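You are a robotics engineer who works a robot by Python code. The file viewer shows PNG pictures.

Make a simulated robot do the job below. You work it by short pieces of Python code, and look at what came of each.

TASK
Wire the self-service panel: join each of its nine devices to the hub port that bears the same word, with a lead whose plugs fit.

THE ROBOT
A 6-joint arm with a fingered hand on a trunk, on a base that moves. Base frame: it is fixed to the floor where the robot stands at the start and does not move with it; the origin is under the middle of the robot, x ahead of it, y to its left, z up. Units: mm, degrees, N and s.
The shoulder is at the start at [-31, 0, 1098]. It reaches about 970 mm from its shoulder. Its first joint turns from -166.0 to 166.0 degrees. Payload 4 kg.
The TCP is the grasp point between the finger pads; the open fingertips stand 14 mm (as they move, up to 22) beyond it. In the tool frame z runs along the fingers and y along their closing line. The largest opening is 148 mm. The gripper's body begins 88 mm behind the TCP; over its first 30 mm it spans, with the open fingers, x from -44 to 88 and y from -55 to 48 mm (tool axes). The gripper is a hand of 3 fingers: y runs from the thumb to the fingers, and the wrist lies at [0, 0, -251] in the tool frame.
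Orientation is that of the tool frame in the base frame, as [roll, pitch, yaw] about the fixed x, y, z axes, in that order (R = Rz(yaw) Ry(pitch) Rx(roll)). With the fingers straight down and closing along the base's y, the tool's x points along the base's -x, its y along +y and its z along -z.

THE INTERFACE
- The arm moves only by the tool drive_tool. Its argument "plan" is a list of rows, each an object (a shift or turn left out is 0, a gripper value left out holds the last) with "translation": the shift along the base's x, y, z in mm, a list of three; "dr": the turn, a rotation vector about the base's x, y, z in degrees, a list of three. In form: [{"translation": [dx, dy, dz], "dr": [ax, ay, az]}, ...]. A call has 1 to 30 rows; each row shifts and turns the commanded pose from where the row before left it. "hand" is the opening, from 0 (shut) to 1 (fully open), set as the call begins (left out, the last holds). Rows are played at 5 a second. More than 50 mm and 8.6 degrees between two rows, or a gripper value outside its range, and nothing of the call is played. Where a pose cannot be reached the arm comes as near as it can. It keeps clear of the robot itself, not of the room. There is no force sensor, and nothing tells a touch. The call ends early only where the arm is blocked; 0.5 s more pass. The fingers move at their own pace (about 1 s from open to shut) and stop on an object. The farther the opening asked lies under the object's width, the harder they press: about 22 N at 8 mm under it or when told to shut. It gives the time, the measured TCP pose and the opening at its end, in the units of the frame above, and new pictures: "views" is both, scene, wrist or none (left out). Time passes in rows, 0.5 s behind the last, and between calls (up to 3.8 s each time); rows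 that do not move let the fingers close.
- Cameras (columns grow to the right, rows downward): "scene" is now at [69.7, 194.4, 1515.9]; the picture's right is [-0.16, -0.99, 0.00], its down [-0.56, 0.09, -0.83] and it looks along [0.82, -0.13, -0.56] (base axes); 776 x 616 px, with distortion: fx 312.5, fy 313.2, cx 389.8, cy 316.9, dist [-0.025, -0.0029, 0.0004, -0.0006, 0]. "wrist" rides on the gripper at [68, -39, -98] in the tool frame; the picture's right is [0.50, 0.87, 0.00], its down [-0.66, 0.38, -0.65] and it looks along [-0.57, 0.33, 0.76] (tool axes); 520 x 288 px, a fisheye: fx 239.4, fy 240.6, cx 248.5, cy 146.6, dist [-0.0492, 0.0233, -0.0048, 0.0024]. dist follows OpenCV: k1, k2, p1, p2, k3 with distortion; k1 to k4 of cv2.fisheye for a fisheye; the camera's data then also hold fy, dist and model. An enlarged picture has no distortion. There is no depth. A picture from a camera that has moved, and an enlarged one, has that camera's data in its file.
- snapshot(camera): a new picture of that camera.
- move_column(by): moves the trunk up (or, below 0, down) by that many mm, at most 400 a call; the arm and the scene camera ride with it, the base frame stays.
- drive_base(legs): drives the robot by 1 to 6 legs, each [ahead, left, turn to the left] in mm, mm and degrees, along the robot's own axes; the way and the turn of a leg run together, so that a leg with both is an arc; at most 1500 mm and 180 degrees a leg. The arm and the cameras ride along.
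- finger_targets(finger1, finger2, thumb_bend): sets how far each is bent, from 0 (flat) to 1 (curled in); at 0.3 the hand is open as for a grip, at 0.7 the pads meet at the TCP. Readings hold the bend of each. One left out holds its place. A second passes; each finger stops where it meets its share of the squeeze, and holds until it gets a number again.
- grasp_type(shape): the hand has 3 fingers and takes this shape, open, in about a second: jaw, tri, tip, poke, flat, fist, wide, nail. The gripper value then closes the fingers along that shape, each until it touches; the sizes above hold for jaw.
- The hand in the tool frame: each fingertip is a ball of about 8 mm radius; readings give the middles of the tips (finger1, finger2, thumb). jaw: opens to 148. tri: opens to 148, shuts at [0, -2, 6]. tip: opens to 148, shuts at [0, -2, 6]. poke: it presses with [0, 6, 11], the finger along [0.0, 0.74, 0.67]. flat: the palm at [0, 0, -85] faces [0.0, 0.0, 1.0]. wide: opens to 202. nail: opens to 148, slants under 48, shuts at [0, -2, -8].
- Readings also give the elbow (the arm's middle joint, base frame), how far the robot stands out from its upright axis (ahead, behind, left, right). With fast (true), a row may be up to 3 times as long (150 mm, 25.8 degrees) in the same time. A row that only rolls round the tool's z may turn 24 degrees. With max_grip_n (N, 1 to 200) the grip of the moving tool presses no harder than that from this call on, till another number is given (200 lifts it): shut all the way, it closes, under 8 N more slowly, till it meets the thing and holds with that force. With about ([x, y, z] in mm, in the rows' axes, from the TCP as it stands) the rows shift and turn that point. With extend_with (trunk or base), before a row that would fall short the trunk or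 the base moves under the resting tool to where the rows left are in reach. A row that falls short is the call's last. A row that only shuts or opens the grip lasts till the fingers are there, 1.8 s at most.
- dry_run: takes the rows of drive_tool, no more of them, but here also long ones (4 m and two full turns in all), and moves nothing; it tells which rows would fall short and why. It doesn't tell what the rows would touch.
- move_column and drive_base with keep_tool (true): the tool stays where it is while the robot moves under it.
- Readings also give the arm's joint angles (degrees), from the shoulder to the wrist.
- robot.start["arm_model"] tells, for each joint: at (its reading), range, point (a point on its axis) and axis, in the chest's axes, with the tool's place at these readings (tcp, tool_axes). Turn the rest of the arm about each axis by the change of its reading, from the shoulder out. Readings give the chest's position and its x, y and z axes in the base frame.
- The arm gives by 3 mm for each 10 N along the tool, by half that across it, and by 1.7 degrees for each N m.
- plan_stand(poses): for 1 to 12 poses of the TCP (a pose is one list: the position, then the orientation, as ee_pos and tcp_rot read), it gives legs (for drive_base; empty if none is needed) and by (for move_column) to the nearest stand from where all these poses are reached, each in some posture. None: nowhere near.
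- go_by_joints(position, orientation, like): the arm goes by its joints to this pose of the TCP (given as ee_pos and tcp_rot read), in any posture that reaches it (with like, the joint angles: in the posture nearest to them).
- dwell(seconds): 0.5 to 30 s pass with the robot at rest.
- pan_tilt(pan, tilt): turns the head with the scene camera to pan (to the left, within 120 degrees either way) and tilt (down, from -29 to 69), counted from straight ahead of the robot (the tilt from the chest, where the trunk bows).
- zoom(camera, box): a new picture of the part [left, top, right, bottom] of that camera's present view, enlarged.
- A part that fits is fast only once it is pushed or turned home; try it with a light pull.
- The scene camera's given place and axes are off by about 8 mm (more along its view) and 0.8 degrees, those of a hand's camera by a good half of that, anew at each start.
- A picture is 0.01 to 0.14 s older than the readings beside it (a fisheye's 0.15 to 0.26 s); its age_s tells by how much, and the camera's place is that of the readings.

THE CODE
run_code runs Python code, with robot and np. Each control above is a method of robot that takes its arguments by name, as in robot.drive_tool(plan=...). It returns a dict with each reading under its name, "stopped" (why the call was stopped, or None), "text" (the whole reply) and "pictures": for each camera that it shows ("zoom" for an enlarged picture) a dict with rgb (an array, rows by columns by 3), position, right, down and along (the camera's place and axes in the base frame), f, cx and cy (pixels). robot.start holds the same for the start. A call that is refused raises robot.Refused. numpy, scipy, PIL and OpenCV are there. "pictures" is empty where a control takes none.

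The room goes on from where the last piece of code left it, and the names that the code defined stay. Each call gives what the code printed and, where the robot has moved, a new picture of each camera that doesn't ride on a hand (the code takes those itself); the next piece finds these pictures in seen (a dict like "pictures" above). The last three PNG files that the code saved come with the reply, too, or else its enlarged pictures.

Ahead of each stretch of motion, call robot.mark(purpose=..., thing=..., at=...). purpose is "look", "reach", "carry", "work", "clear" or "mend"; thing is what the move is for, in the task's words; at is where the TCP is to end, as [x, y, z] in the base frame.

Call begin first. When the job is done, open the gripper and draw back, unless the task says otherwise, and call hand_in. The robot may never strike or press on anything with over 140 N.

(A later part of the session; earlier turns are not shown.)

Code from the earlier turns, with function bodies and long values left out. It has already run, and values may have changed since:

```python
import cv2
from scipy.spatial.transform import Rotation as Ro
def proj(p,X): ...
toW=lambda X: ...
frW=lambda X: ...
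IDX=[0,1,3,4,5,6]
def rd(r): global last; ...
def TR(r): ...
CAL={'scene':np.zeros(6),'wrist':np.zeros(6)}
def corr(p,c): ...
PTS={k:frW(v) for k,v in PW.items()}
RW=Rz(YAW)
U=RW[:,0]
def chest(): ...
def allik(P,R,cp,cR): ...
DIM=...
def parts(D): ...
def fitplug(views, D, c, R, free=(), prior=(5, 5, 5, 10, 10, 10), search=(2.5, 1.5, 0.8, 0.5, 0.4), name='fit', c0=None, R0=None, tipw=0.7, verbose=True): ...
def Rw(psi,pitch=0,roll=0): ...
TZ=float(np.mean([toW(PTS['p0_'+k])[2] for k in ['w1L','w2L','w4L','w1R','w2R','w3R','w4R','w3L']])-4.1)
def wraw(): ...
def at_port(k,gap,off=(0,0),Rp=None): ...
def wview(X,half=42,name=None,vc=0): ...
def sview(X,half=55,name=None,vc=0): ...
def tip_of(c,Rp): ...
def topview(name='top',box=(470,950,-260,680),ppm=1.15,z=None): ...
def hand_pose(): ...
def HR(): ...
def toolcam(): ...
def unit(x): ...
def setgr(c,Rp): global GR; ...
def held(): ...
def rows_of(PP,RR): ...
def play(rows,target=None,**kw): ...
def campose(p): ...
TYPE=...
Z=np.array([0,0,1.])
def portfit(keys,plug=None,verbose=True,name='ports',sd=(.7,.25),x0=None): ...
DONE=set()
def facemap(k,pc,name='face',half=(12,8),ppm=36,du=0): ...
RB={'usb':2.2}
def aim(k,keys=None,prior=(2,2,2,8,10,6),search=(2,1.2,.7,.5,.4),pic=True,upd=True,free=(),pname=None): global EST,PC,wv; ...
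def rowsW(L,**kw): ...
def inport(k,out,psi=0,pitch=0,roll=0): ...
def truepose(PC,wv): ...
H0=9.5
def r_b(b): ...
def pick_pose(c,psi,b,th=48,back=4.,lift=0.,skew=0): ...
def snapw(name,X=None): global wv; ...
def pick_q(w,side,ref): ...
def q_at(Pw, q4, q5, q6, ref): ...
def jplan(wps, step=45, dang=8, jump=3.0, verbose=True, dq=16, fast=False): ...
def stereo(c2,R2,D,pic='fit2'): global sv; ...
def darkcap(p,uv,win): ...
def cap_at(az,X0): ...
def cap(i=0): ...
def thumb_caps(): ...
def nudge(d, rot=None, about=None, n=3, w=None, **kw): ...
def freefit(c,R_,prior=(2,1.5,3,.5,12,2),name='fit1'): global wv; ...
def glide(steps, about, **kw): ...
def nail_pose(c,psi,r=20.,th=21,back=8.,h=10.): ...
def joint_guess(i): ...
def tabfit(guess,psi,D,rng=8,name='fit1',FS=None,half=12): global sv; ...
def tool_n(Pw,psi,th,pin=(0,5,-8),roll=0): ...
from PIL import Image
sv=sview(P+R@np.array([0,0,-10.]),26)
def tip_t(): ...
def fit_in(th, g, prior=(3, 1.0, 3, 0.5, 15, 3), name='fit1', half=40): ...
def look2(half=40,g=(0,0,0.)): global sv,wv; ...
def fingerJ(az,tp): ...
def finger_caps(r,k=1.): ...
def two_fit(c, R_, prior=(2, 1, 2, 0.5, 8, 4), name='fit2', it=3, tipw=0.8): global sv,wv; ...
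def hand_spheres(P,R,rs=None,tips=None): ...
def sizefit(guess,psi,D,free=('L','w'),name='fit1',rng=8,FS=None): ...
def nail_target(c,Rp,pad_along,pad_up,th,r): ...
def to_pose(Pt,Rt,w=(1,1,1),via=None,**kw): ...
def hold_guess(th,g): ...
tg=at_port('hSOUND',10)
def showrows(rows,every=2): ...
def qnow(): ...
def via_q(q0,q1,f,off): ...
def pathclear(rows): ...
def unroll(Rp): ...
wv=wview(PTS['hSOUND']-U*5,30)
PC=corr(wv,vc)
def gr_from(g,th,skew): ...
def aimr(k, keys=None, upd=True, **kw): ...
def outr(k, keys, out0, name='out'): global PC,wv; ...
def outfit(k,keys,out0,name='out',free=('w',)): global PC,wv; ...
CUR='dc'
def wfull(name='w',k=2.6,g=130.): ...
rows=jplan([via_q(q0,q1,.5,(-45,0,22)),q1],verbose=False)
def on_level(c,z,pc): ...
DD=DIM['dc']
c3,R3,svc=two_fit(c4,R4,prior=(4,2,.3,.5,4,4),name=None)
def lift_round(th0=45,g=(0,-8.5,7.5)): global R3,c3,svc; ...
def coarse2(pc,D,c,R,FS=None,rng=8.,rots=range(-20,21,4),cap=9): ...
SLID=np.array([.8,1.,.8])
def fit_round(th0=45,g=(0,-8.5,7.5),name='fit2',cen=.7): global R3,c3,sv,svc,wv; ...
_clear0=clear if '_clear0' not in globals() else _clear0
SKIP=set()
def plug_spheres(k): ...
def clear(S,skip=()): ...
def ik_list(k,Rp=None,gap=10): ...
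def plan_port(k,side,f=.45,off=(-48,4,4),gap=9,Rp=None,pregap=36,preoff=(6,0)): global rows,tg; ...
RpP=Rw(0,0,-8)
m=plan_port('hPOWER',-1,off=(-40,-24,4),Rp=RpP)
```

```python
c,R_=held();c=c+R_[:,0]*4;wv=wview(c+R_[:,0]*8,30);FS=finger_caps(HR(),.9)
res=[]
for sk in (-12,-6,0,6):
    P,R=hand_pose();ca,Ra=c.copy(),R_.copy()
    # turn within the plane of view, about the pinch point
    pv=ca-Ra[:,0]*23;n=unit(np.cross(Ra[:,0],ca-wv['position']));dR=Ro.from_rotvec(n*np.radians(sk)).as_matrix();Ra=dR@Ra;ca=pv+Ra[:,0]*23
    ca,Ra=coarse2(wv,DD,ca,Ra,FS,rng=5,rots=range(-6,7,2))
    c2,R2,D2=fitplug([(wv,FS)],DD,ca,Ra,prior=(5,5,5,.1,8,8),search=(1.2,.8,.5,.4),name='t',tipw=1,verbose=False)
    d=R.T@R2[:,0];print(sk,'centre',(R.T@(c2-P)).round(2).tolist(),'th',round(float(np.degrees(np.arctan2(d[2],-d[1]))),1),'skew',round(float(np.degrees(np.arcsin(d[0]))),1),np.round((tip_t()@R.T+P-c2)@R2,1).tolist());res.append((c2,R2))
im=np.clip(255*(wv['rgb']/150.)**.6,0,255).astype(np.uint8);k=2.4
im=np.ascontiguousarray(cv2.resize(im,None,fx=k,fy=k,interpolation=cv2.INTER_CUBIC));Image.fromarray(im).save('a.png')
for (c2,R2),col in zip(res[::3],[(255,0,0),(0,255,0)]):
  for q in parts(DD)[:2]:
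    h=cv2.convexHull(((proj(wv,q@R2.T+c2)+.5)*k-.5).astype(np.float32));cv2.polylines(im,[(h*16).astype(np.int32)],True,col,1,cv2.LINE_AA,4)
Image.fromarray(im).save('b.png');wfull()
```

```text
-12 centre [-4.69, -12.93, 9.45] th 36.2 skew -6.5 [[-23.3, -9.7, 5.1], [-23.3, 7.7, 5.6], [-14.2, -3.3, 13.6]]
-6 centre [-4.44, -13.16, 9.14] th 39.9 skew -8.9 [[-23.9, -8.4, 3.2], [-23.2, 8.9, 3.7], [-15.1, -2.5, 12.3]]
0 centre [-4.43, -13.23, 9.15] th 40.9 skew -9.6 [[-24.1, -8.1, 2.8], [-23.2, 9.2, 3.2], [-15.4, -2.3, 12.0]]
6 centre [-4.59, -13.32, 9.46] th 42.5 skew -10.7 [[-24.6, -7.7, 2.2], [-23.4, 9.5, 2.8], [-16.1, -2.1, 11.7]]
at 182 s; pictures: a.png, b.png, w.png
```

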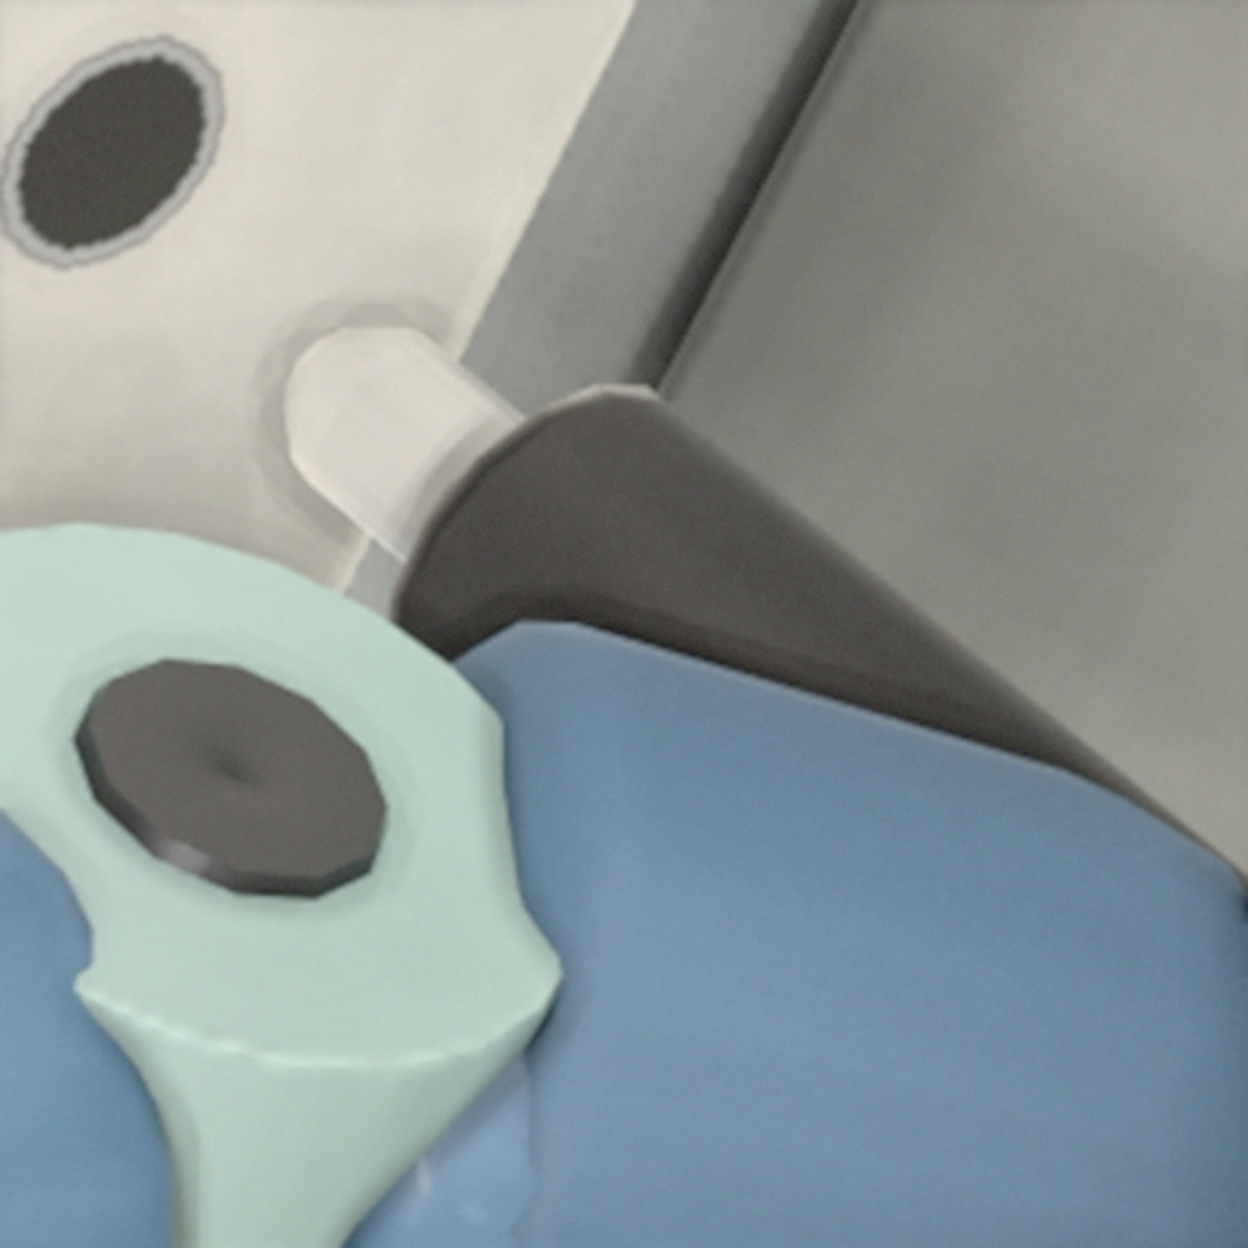

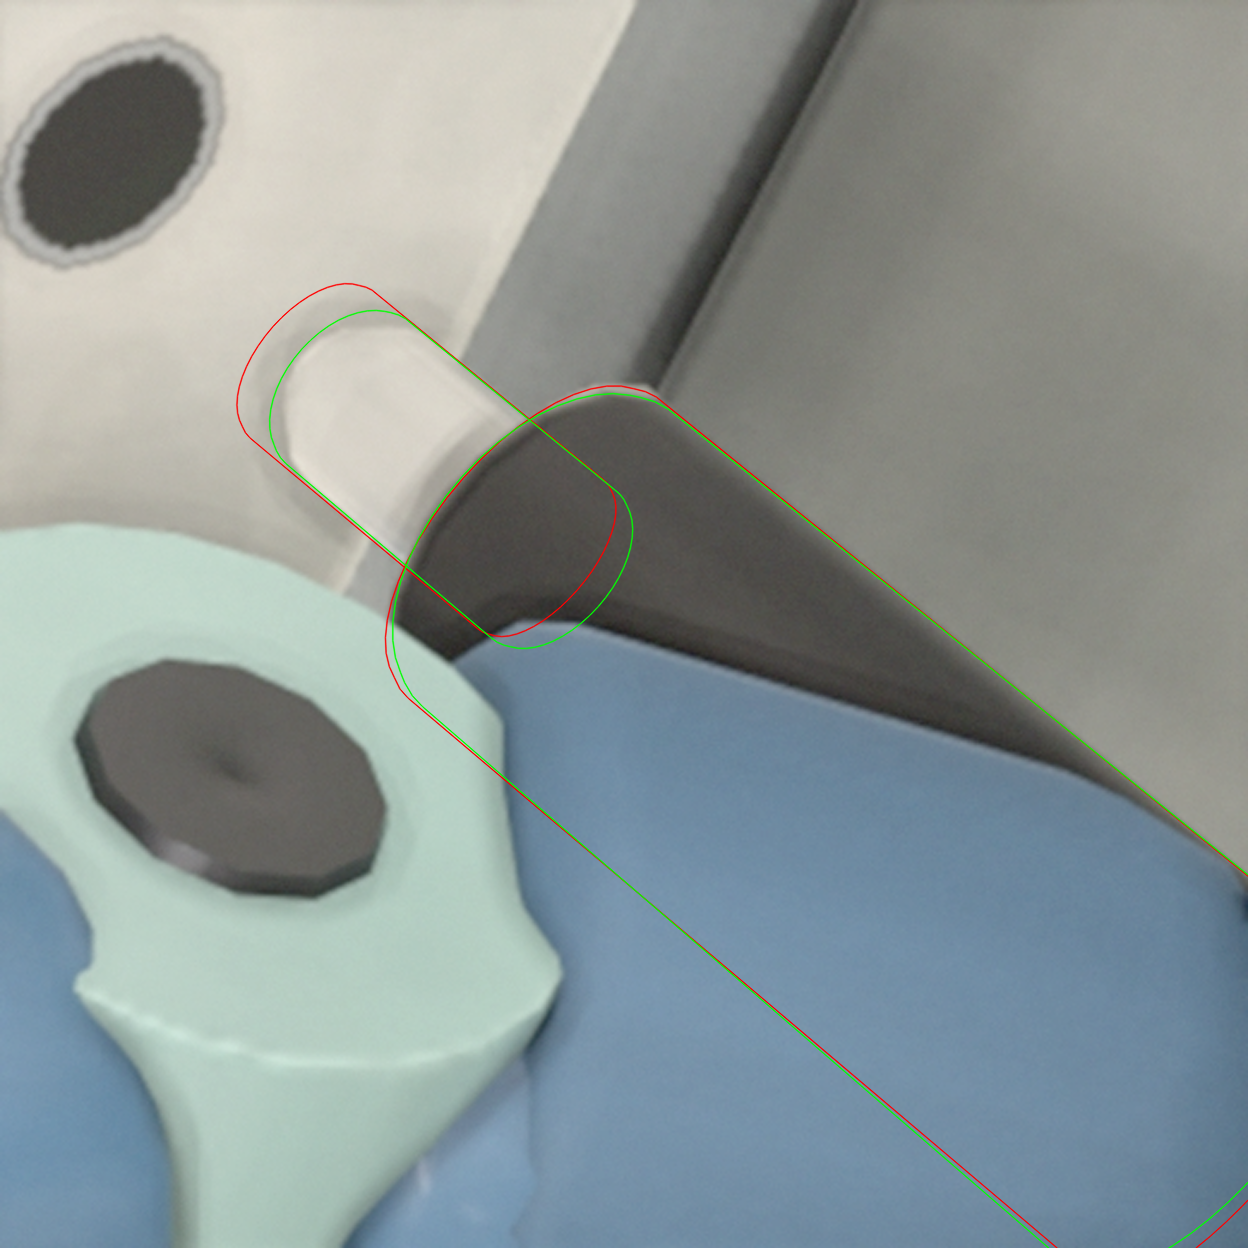

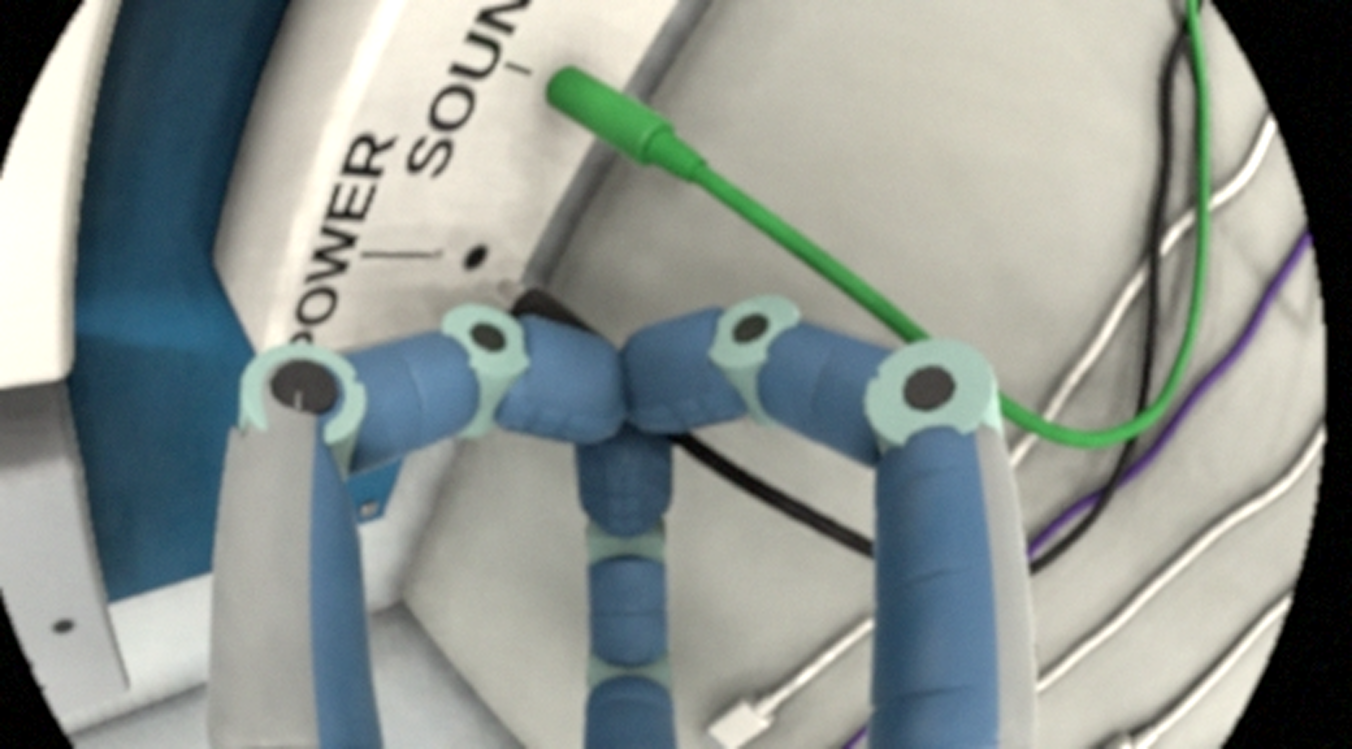

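```python
def est_from(k,c2,R2,keys):
    global EST,PC
    vc=portfit([q for q in keys if q not in DONE],(c2,R2),name=None);wb=wraw();p0,r0=campose(corr(wb,CAL['wrist']));p1,r1=campose(corr(wb,CAL['wrist']+vc));dR=r1@r0.T;PC=corr(wv,vc)
    P,R=hand_pose();setgr(c2,R2);d=c2+R2[:,0]*16-p0;cw=p1+dR@(c2+unit(d)*RB.get(CUR,2.2)-p0);Rw_=dR@R2;EST=(cw,Rw_,p1+dR@(P-p0),dR@R)
    print('tip - port',np.round(toW(tip_of(cw,Rw_)-PTS[k]),2).tolist(),'rpy',np.round(Ro.from_matrix(RW.T@Rw_).as_euler('xyz',degrees=True),1).tolist())
def centre_on_fingers(c2,R2,k=.7):
    P,R=hand_pose();off=((tip_t()[:2].mean(0)@R.T+P)-c2)@R2[:,1];da=unit(c2-wv['position']);return c2+da*k*off/(da@R2[:,1])
def feed(k,depth,pre=2.0,stepmm=2.0,rot=1.,**kw):
    # turn the plug square to the port and line it up, then go straight in, in one call
    cw,Rw_,P,R=EST;tip=tip_of(cw,Rw_);e=toW(tip-PTS[k])
    if DD['round']: dr=np.cross(Rw_[:,0],U);dr=unit(dr)*np.arcsin(np.linalg.norm(dr))*rot
    else: dr=Ro.from_matrix(Rw(0)@Rw_.T).as_rotvec()*rot
    t1=PTS[k]+U*max(e[0],-pre);n=int(max(np.ceil(np.degrees(np.linalg.norm(dr))/3),np.ceil(np.linalg.norm(t1-tip)/4.5),1));PP=[P];RR=[R]
    for i in range(1,n+1):
        a=i/n;dR=Ro.from_rotvec(dr*a).as_matrix();PP.append(tip+(t1-tip)*a+dR@(P-tip));RR.append(dR@R)
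    rest=depth-max(e[0],-pre);m=int(np.ceil(rest/stepmm));ww=[.5]+[1]*m if m else []
    for w_ in ww: PP.append(PP[-1]+U*rest*w_/sum(ww));RR.append(RR[-1])
    p0=hand_pose()[0];r=rd(robot.drive_tool(plan=rows_of(PP,RR),**kw));print('t',r['time_s'],'asked',toW(PP[-1]-P).round(1).tolist(),np.degrees(toW(dr)).round(1).tolist(),'got',toW(hand_pose()[0]-p0).round(1).tolist(),r['stopped'],r['fingertips'])
def snap(k,name='a',half=30,kk=2.,back=8,g=150.):
    global wv
    wv=wview(PTS[k]-U*back,half);im=np.clip(255*(wv['rgb']/g)**.7,0,255).astype(np.uint8);Image.fromarray(cv2.resize(im,None,fx=kk,fy=kk,interpolation=cv2.INTER_CUBIC)).save(name+'.png')
c2,R2=res[2];c2=centre_on_fingers(c2,R2);est_from('hPOWER',c2,R2,['hPOWER','hSCREEN'])
robot.mark(purpose='work',thing='black lead, plug into hub POWER',at=(TR(last)[0]+U*16).tolist())
feed('hPOWER',4.0);snap('hPOWER')
```

```text
ports [('hPOWER', 30)] corr [1.37, 0.48, -0.53, -0.21, 0.51, 0.1] bias -0.94 rms 0.52
tip - port [-8.3, 2.19, -3.22] rpy [-8.1, -0.8, 3.4]
t 184.1 asked [12.1, 0.1, 3.8] [-0.0, 0.8, -3.4] got [11.1, -0.1, 3.9] None [[7.6, 1.9, -7.6], [-9.0, 4.8, -9.2], [0.6, -8.8, -10.6]]
at 184 s; pictures: scene, a.png
```

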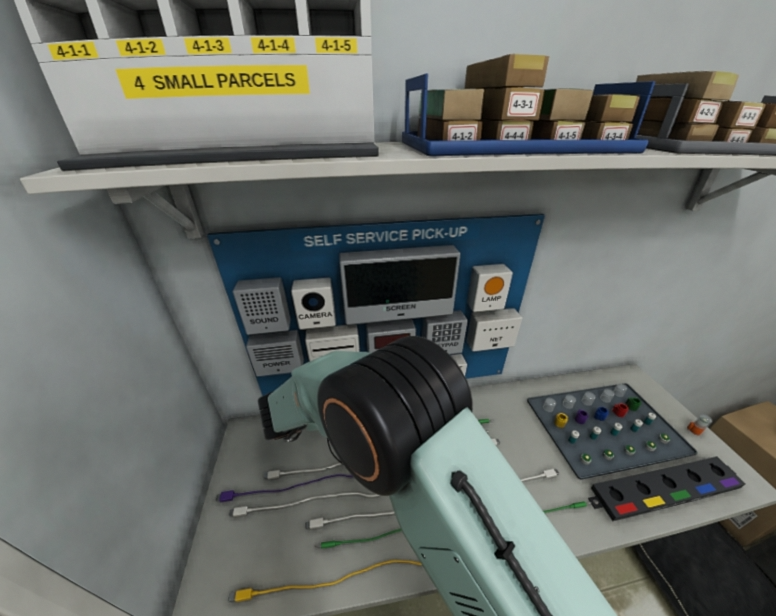

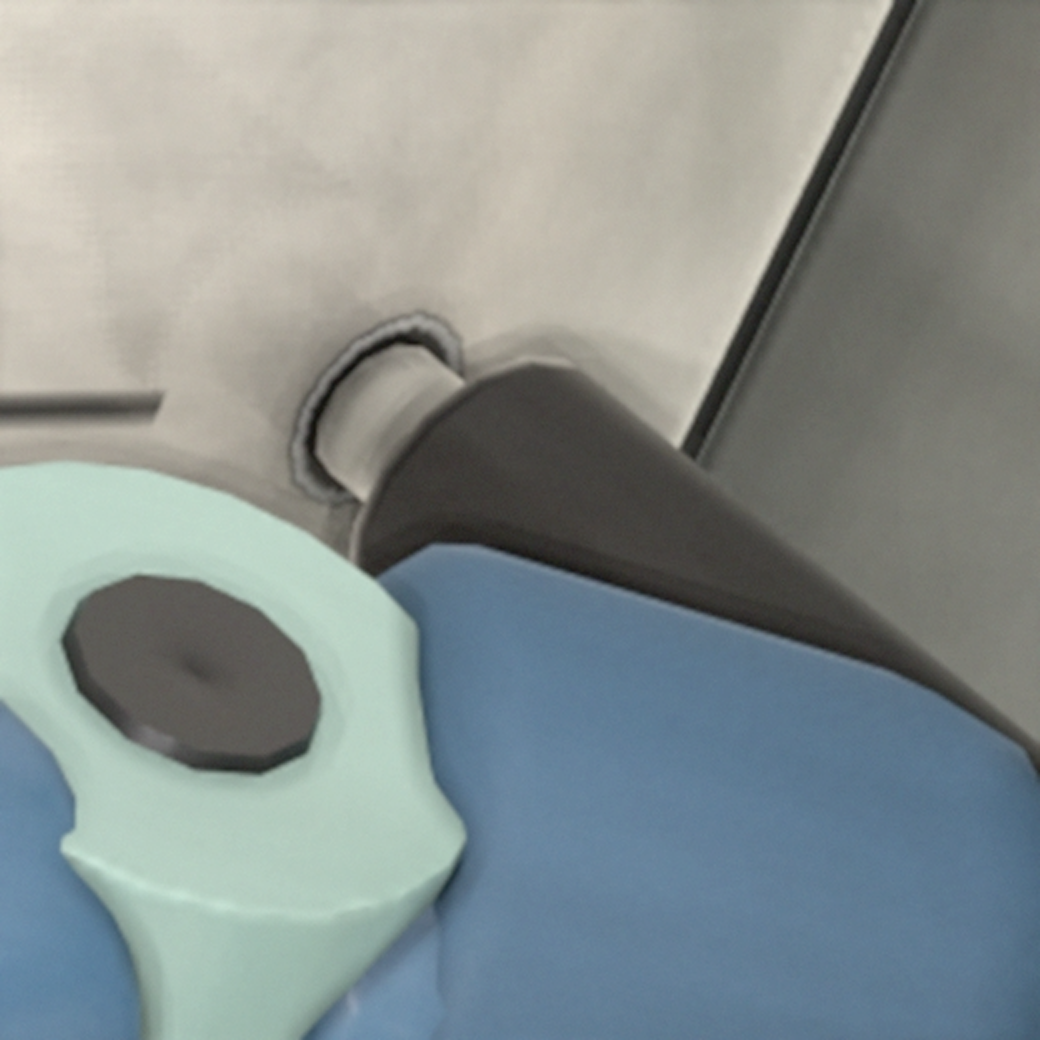

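```python
def home_pic(k,keys,outs=(0,),name='out',kk=1.8):
    global wv,PC
    vc=portfit([q for q in keys if q not in DONE],None,name=None,verbose=False);wv=wview(PTS[k]-U*10,34);PC=corr(wv,vc)
    im=np.ascontiguousarray(cv2.resize(np.clip(255*(wv['rgb']/150.)**.7,0,255).astype(np.uint8),None,fx=kk,fy=kk,interpolation=cv2.INTER_CUBIC))
    for o,col in zip(outs,[(255,0,0),(0,255,255)]):
        c,R=inport(k,o);h=cv2.convexHull(((proj(PC,parts(DD)[0]@R.T+c)+.5)*kk-.5).astype(np.float32));cv2.polylines(im,[(h*16).astype(np.int32)],True,col,1,cv2.LINE_AA,4)
    Image.fromarray(im).save(name+'.png');P,R=truepose(PC,wv);print('TCP - port',toW(P-PTS[k]).round(1).tolist())
def press(steps,**kw):
    p0=toW(hand_pose()[0]);r=rd(robot.drive_tool(plan=[{'translation':frW(np.array(s,float)).tolist()} for s in steps],**kw))
    print('t',r['time_s'],'asked',np.sum(steps,0).round(1).tolist(),'got',(toW(hand_pose()[0])-p0).round(1).tolist(),r['stopped'],r['fingertips'])
press([[1,0,0],[3,-.6,-.4],[3,-.7,-.4],[3,-.6,-.4],[2,-.4,-.2],[2,-.3,0]],max_grip_n=20)
home_pic('hPOWER',['hPOWER','hSCREEN'])
```

```text
t 185.7 asked [14.0, -2.6, -1.4] got [7.2, 0.5, 0.5] None [[7.5, 4.0, -8.2], [-9.1, 6.6, -8.8], [0.1, -6.7, -10.3]]
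TCP - port [-28.5, -1.0, 0.3]
at 186 s; pictures: scene, out.png
```

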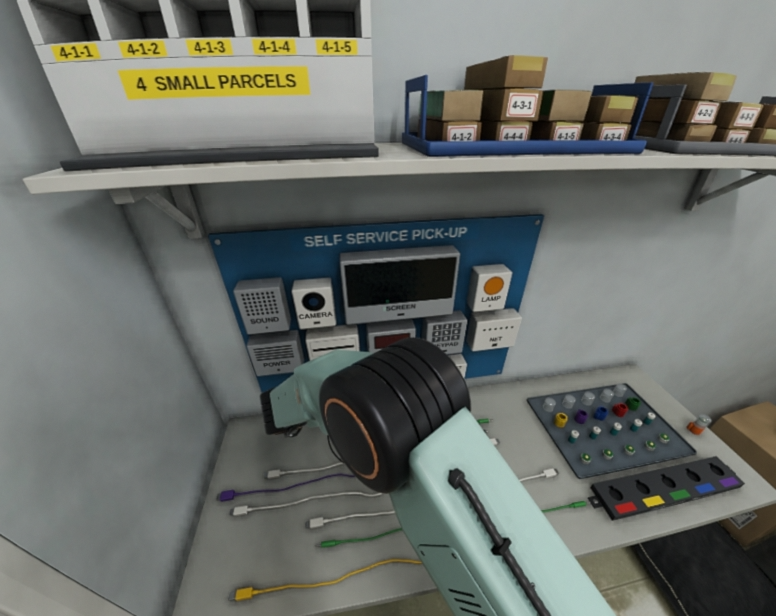

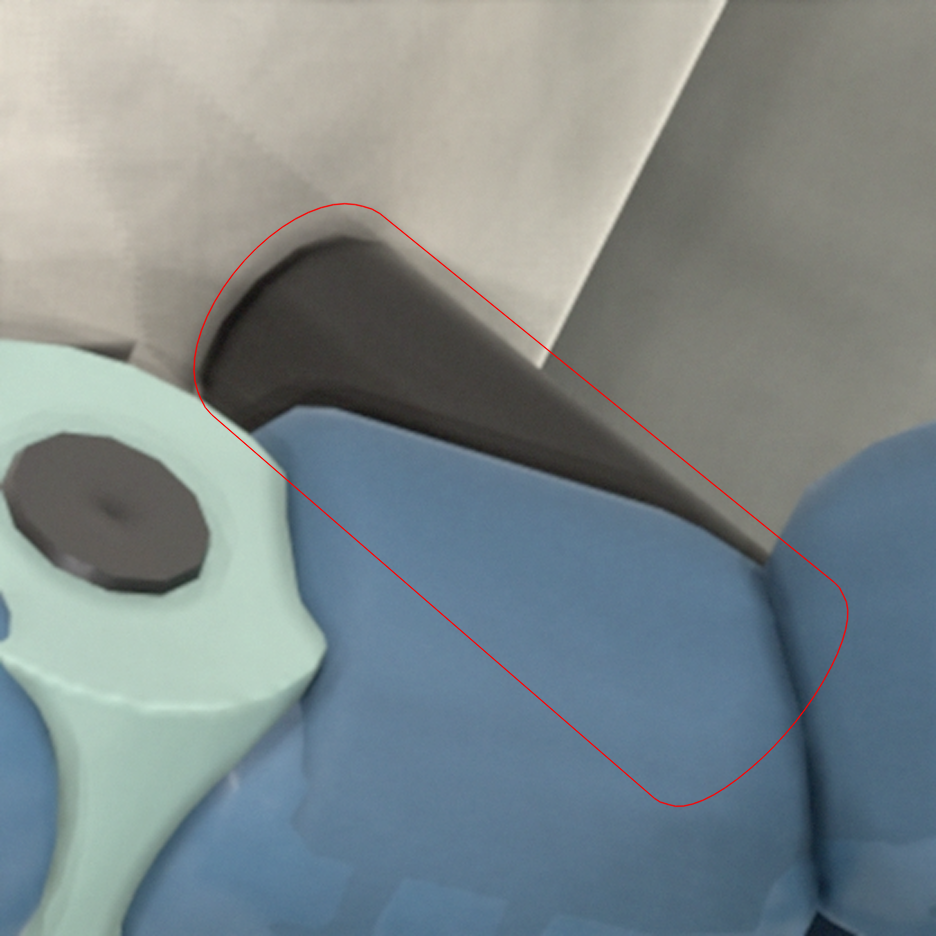

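```python
press([[-4,.9,.5],[-4,.9,.5],[-4,.8,.4]],max_grip_n=12)
DONE.add('hPOWER')
wv=wview(PTS['hPOWER']-U*4+Z*4,55);im=np.clip(255*(wv['rgb']/150.)**.7,0,255).astype(np.uint8);Image.fromarray(cv2.resize(im,None,fx=2.2,fy=2.2,interpolation=cv2.INTER_CUBIC)).save('a.png')
PC=wv;facemap('hPOWER',wv,half=(16,16),ppm=28)
```

```text
t 186.8 asked [-12.0, 2.6, 1.4] got [-3.6, 0.3, -0.4] None [[6.5, 2.5, -7.3], [-9.2, 3.8, -8.0], [0.3, -8.1, -10.0]]
at 187 s; pictures: scene, a.png, face.png
```

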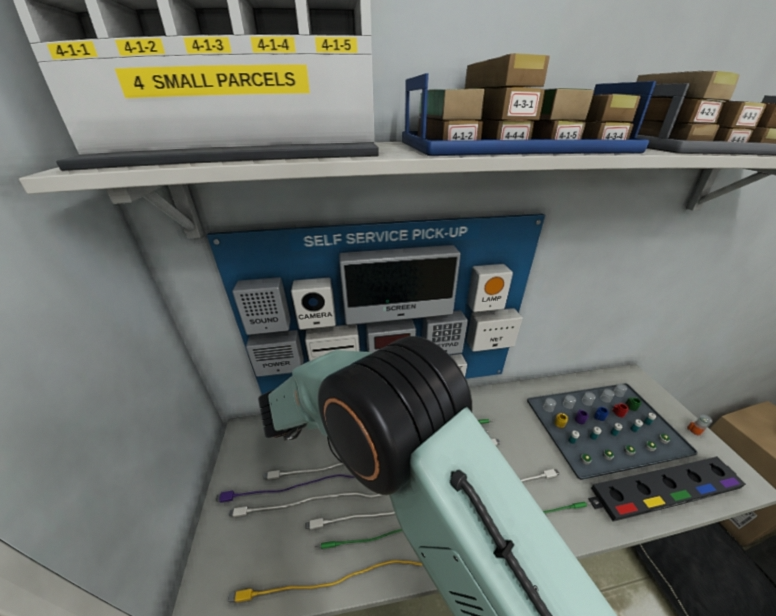

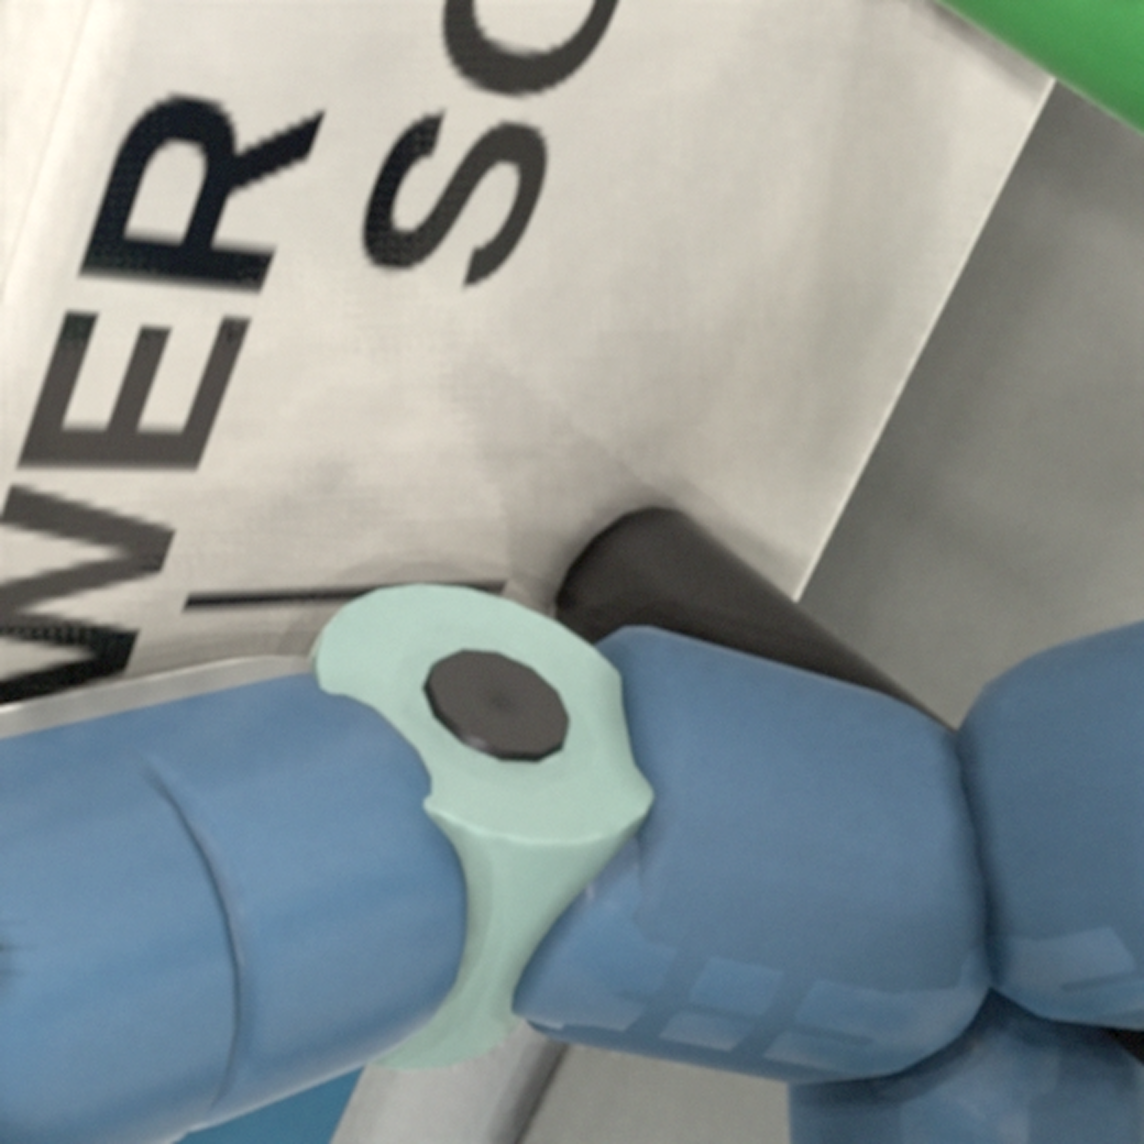

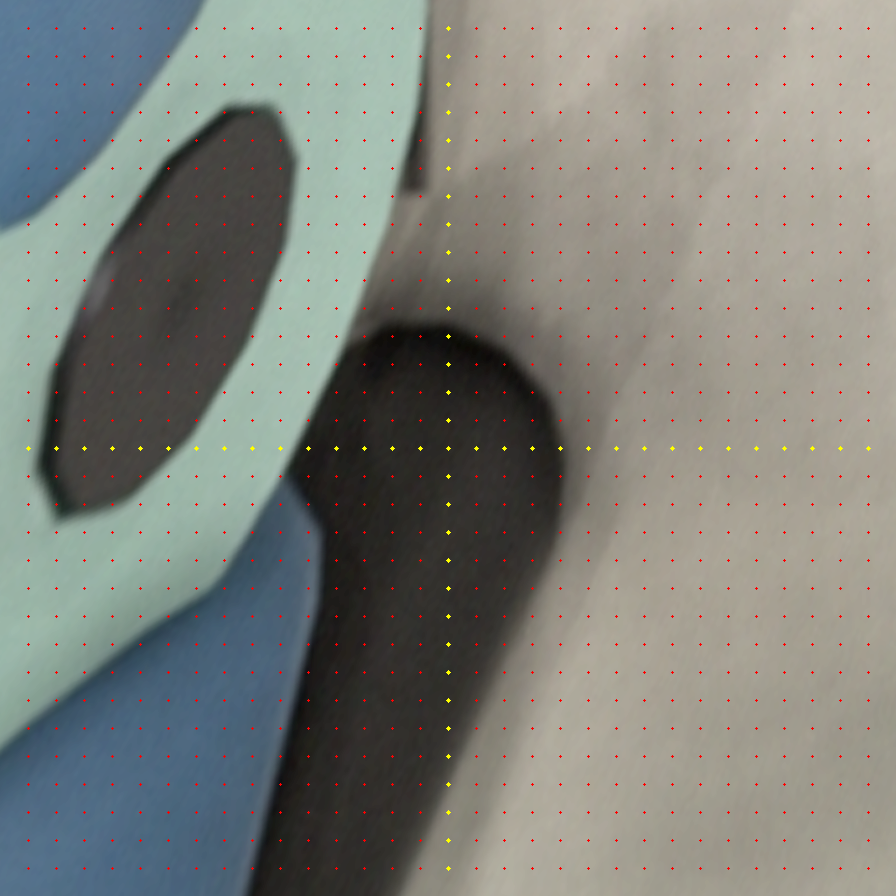

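```python
print(H0,r_b(.644),r_b(.63))
robot.mark(purpose='clear',thing='black lead in hub POWER',at=(TR(last)[0]+frW([-44,0,34])).tolist())
rowsW([[-3,0,.5],[-9,0,4],[-16,0,14],[-16,0,16]],hand=0.10);print(last['fingertips'])
wfull();topview()
```

```text
9.5 18.95040000000001 21.39200000000001
t 188.1 None [0.71, 0.71, 0.59]
[[12.7, 7.3, -7.8], [-14.2, 8.2, -7.6], [0.0, -14.9, -9.4]]
at 188 s; pictures: scene, w.png, top.png
```

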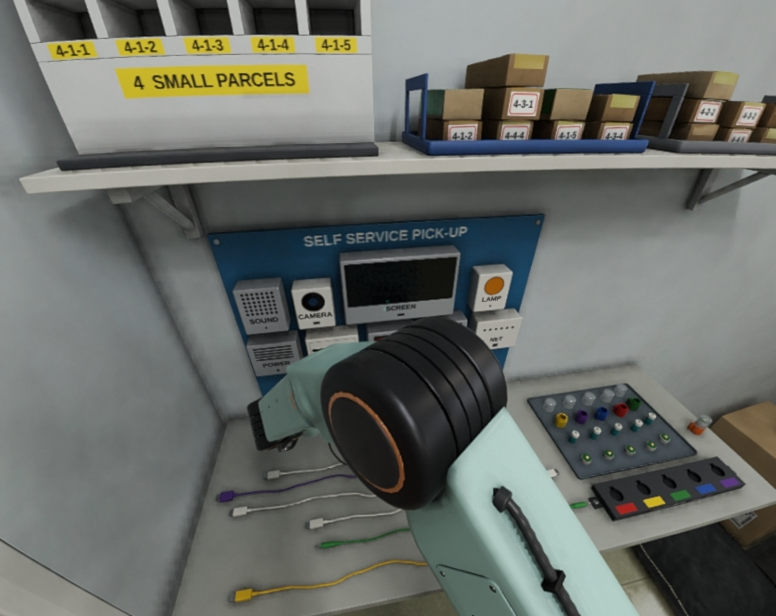

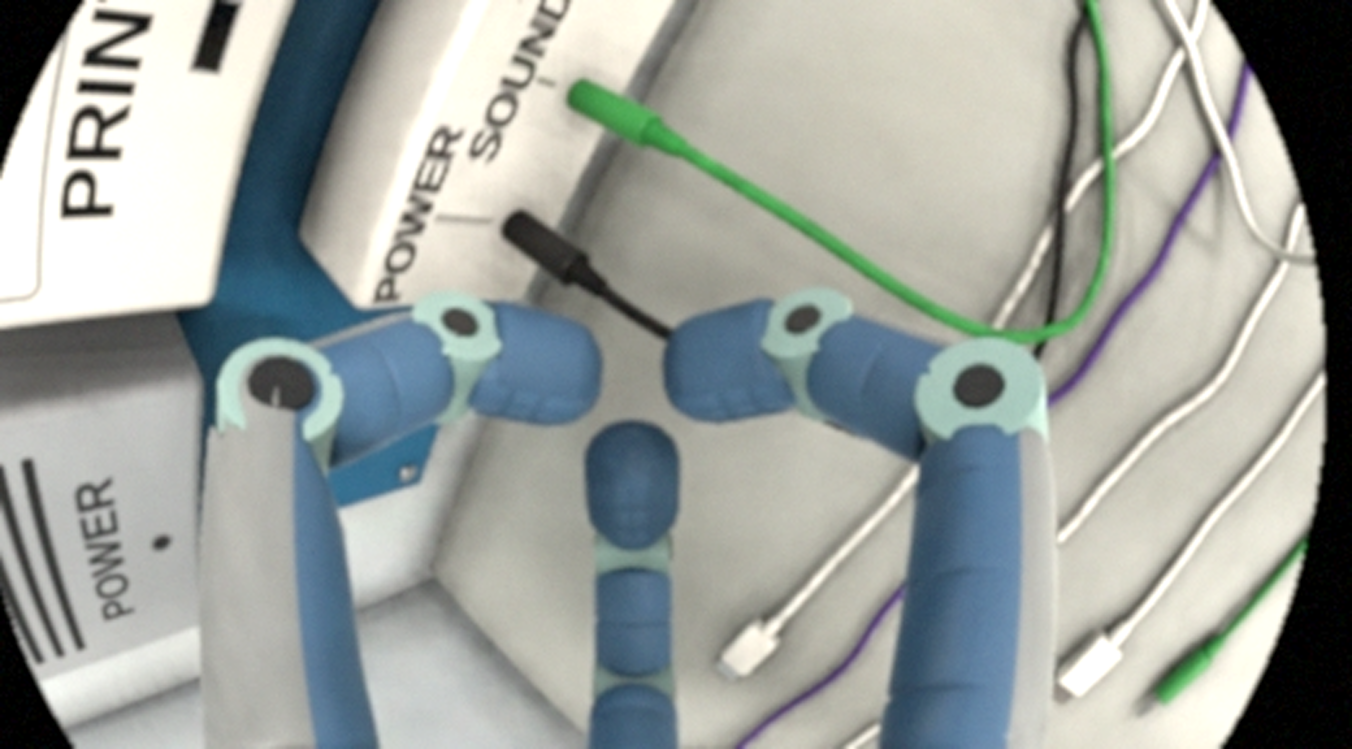

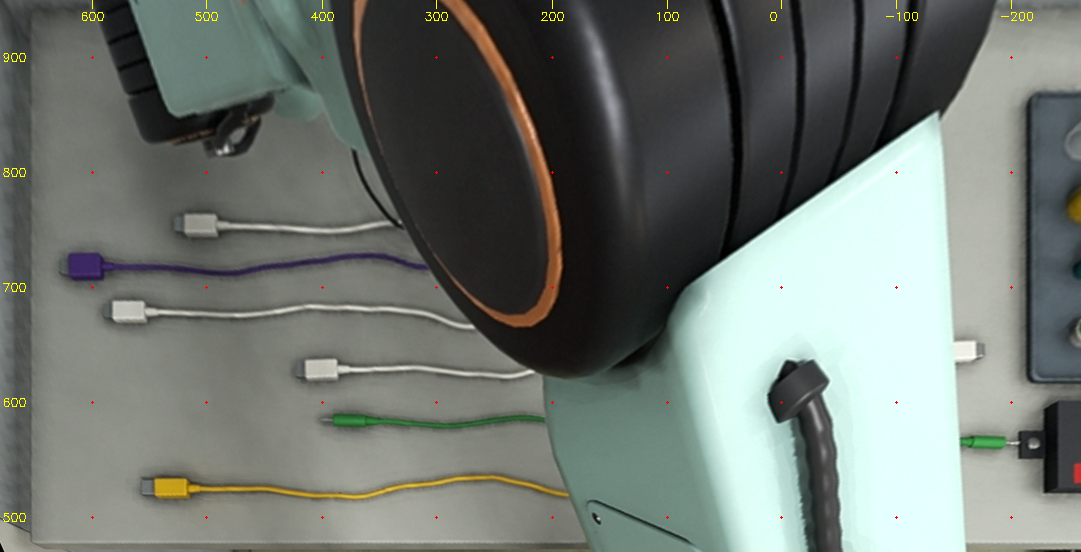

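```python
CUR='usb';DD=DIM['usb'];NAIL=False;RS=(19,19,-12)
def iks(P,R):
    cp,cR=chest();return [np.round(s)[IDX].astype(int).tolist() for s in allik(P,R,cp,cR)]
print('now',np.round(qnow()[IDX]))
for nm,(u,v,psi) in dict(w1R=(838,12,-65),bR=(781,-45,-90),g1R=(817,-62,-90)).items():
    c=frW([u,v,TZ+4.5]);pk=pick_pose(c,psi,.644) if nm=='w1R' else nail_pose(c,psi,23,19.5,22)
    print(nm,iks(*pk),{k:v for k,v in clear(hand_spheres(*pk)).items() if v<40})
GR=gr_from([0,3.5,9],48,0)
for k in ['dPRINTER','dPOWER','dSOUND','dCAMERA','dSCREEN','dREADER','dKEYPAD','dLAMP','dNET']:
    print(k,ik_list(k),{kk:v for kk,v in clear(hand_spheres(*at_port(k,-8))).items() if v<40})
```

```text
now [-36.  37.  95. 103. -40. 105.]
w1R [[-8, 52, 89, -79, 48, -41], [-8, 52, 89, 101, -48, 139]] {'table': -0.1, 'plugs': 9.1}
bR [[6, 47, 87, -30, 39, -71], [6, 47, 87, 150, -39, 109]] {'table': -9.5}
g1R [[7, 52, 77, -27, 44, -77], [7, 52, 77, 153, -44, 103]] {'hub': 26.8, 'low': 19.5, 'table': -9.5}
dPRINTER [[-27, 26, 102, -92, 23, -71], [-27, 26, 102, 88, -23, 109]] {'low': 10.5, 'up': 36.8}
dPOWER [[-39, 36, 84, -74, 34, -84], [-39, 36, 84, 106, -34, 96]] {'low': 10.5, 'up': 36.9}
dSOUND [[-40, 28, 76, -56, 42, -107], [-40, 28, 76, 124, -42, 73]] {'low': 39.4, 'up': 10.5}
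dCAMERA [[-31, 18, 91, -58, 32, -107], [-31, 18, 91, 122, -32, 73]] {'low': 39.5, 'up': 10.5}
dSCREEN [[-9, 8, 105, -39, 13, -137], [-9, 8, 105, 141, -13, 43]] {'low': 39.5, 'up': 10.5}
dREADER [[-11, 19, 112, -127, 12, -46], [-11, 19, 112, 53, -12, 134]] {'low': 10.5, 'up': 36.8}
dKEYPAD [[7, 18, 113, 151, 10, 26], [7, 18, 113, -29, -10, -154]] {'low': 10.4, 'up': 36.7}
dLAMP [[20, 11, 102, 54, 20, 118], [20, 11, 102, -126, -20, -62]] {'low': 39.4, 'up': 10.5}
dNET [[23, 23, 107, 102, 19, 65], [23, 23, 107, -78, -19, -115]] {'low': 10.5, 'up': 36.8}
at 188 s; pictures: none, as the robot has not moved
```

```python
def arch_spheres(k):
    p=toW(PTS[k]);return [[p[0]-s,p[1],p[2]+dz,2.5] for s,dz in ((78,-8),(90,-17),(101,-31),(110,-48),(115,-68))]
def clear(S,skip=()):
    out=_clear0(S,skip)
    for nm,f in (('plugs',plug_spheres),('arch',arch_spheres)):
        Q=np.array([s for k in DONE-SKIP for s in f(k)]);out[nm]=round(float((np.linalg.norm(S[:,None,:3]-Q[None,:,:3],axis=2)-S[:,3:4]-Q[None,:,3]).min()),1)
    return out
cP=frW([838,12,TZ+4.5+2.2]);RP=Rw(-65);hv=pick_pose(cP,-65,.635,lift=28)
robot.mark(purpose='reach',thing='white lead, plug for the PRINTER device',at=hv[0].tolist())
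r=rd(robot.finger_targets(finger1=.635,finger2=.635,thumb_bend=.84));print(r['fingertips'])
RS=(20.5,20.5,-12);q0=qnow();q1=pick_q(hv,-1,q0)
rows=jplan([via_q(q0,q1,.55,(-30,0,75)),q1]);print(pathclear(rows))
```

```text
[[11.6, 7.9, -2.2], [-11.5, 8.2, -1.9], [-0.4, 2.1, -7.9]]
rows 10 max 45 7.3 clear {'hub': 23.8, 'table': 27.9, 'plugs': 16.9, 'arch': 18.3} q [[-36, 37, 95, 103, -40, 105], [-22, 31, 102, 103, -44, 122], [-8, 48, 91, 103, -48, 137]]
path [[814, 367, 923], [819, 302, 934], [821, 212, 940], [826, 124, 933], [832, 51, 883], [837, 13, 828]]
dry: every row is in reach
{'hub': 23.8, 'low': 51.1, 'up': 102.9, 'wall': 67.9, 'shelf': 274.5, 'table': 27.9, 'lwall': 202.1, 'tray': 208.1, 'plugs': 11.8, 'arch': 18.3}
at 189 s; pictures: scene
```

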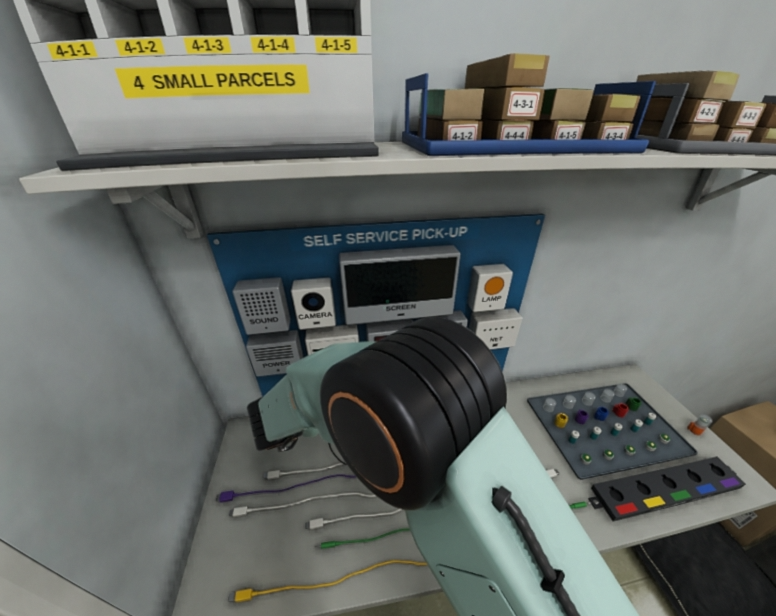

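```python
play(rows,hv,max_grip_n=200);print(last['fingertips'])
def hover2(c,R_,rng=10,rots=range(-24,25,4),name='fit1',zsd=.5):
    global wv
    wv=wview(c+R_[:,0]*4,48);FS=finger_caps(HR(),.95);c1,R1=coarse2(wv,DD,c,R_,FS,rng=rng,rots=rots)
    c1=on_level(c1,c[2],wv);n=np.cross(c1-wv['position'],R1[:,0]);d=unit(np.cross(n,Z));d*=np.sign(d@R_[:,0]);R1=np.c_[d,np.cross(Z,d),Z]
    c2,R2,_=fitplug([(wv,FS)],DD,c1,R1,prior=(5,5,zsd,.5,.5,4),name=name,search=(1.5,1,.8,.5),tipw=.4)
    P,R=hand_pose();print('tips in plug',np.round((tip_t()@R.T+P-c2)@R2,1)[:2].tolist(),'seen - expected',toW(c2-c).round(1).tolist());return c2,R2
c2,R2=hover2(cP,RP,zsd=3);wfull()
```

```text
t 191.9 at [836.2  13.1 831.1] err [-1.1 -0.4  3. ] [-0.18, 0.14, -0.03] q [ -8.  48.  91. 103. -48. 136.] bend [0.63, 0.63, 0.88]
[[17.7, 10.0, 6.1], [-17.3, 10.7, 5.7], [-0.1, 16.0, -16.0]]
fit c [834.29, 14.76, 785.64] rpy [0.0, 0.0, -72.8] {} n [28] sd [1.77, 0.14, 2.79, 0.49, 0.5, 0.77]
tips in plug [[3.1, -17.2, 32.9], [-2.4, 17.4, 32.5]] seen - expected [-3.7, 2.8, 0.0]
at 192 s; pictures: scene, fit1.png, w.png
```

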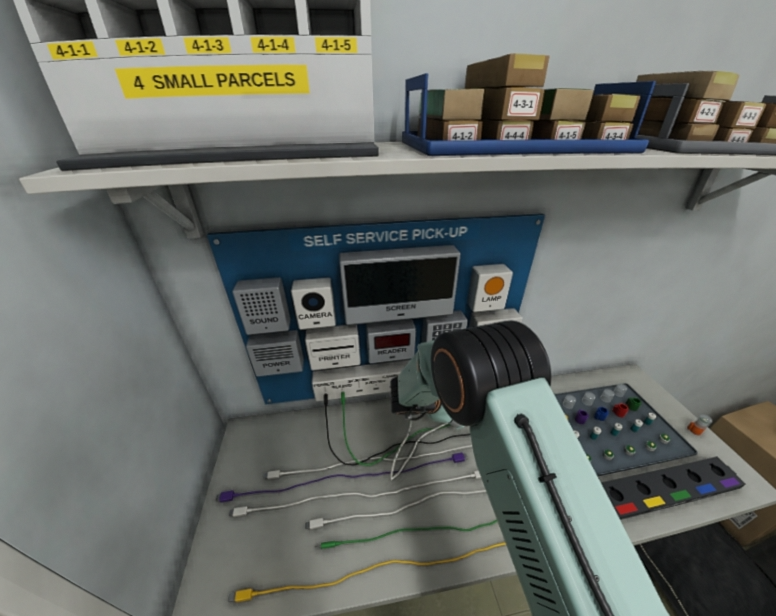

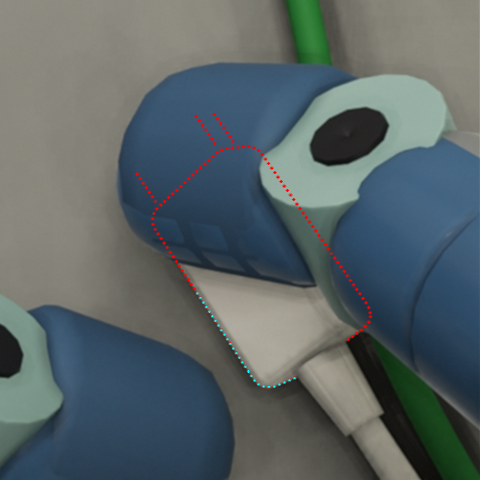

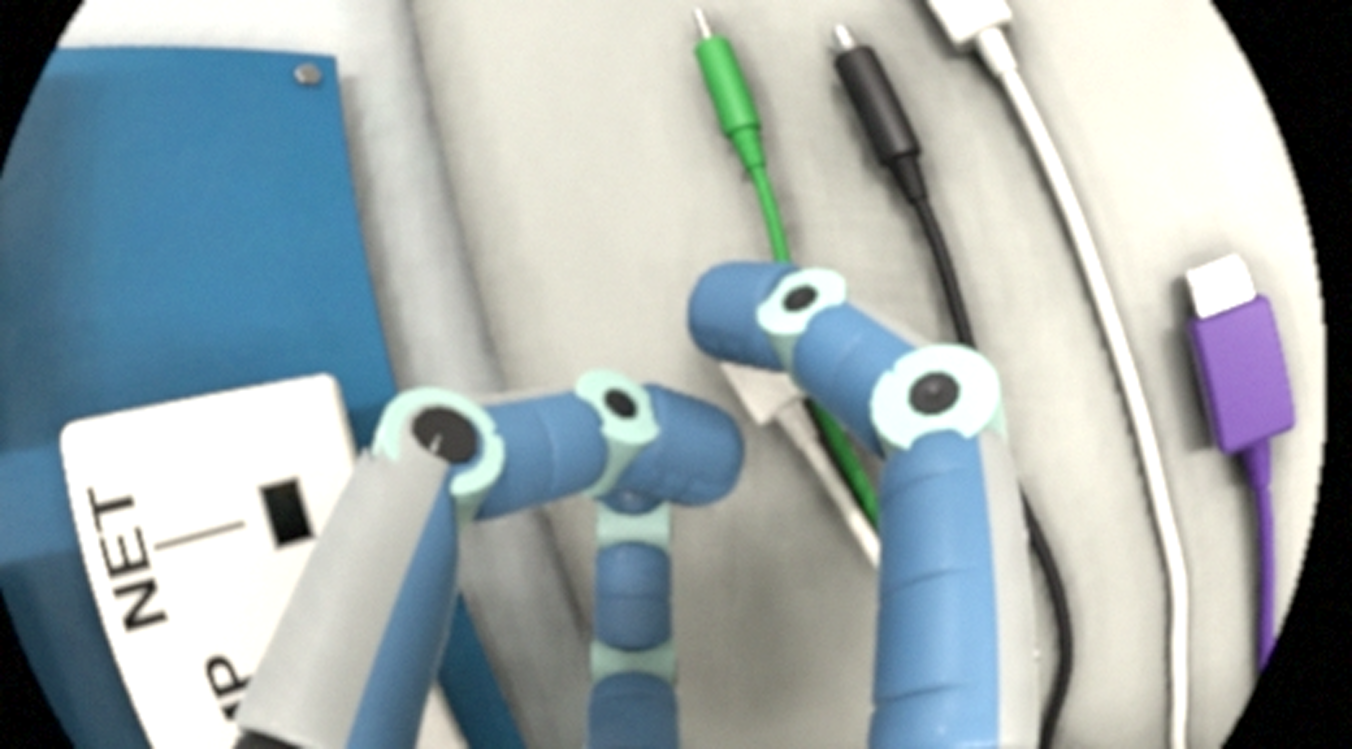

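```python
def tmap(c,Rp,name='tmap',half=(50,45),ppm=9,z=None,pc=None):
    # the table round a plug, in the plug's axes: tip up, left to the left; dots every 10 mm
    pc=pc or wview(c,110);z=TZ+2.2+2.3 if z is None else z;x=unit(np.r_[Rp[:2,0],0]);y=np.cross(Z,x)
    a,b=np.meshgrid(np.arange(half[1],-half[1],-1/ppm),np.arange(half[0],-half[0],-1/ppm));X=np.r_[c[:2],z]+np.outer(a.ravel(),y)+np.outer(b.ravel(),x);uv=proj(pc,X).astype(np.float32)
    im=cv2.remap(pc['rgb'],uv[:,0].reshape(a.shape),uv[:,1].reshape(a.shape),cv2.INTER_CUBIC).astype(float);im=np.ascontiguousarray(np.clip(255*(im/150)**.8,0,255).astype(np.uint8))
    for v in range(-half[1]//10*10,half[1],10):
        for s in range(-half[0]//10*10,half[0],10): cv2.circle(im,(int((half[1]-v)*ppm),int((half[0]-s)*ppm)),3 if (v==0 or s==0) else 2,(255,255,0) if (v==0 or s==0) else (255,0,0),-1)
    cv2.rectangle(im,(int((half[1]-DD['w']/2)*ppm),int((half[0]-DD['L']/2)*ppm)),(int((half[1]+DD['w']/2)*ppm),int((half[0]+DD['L']/2)*ppm)),(0,255,255),1)
    Image.fromarray(im).save(name+'.png')
tmap(c2,R2,half=(70,50),ppm=7)
```

```text
at 192 s; pictures: tmap.png
```

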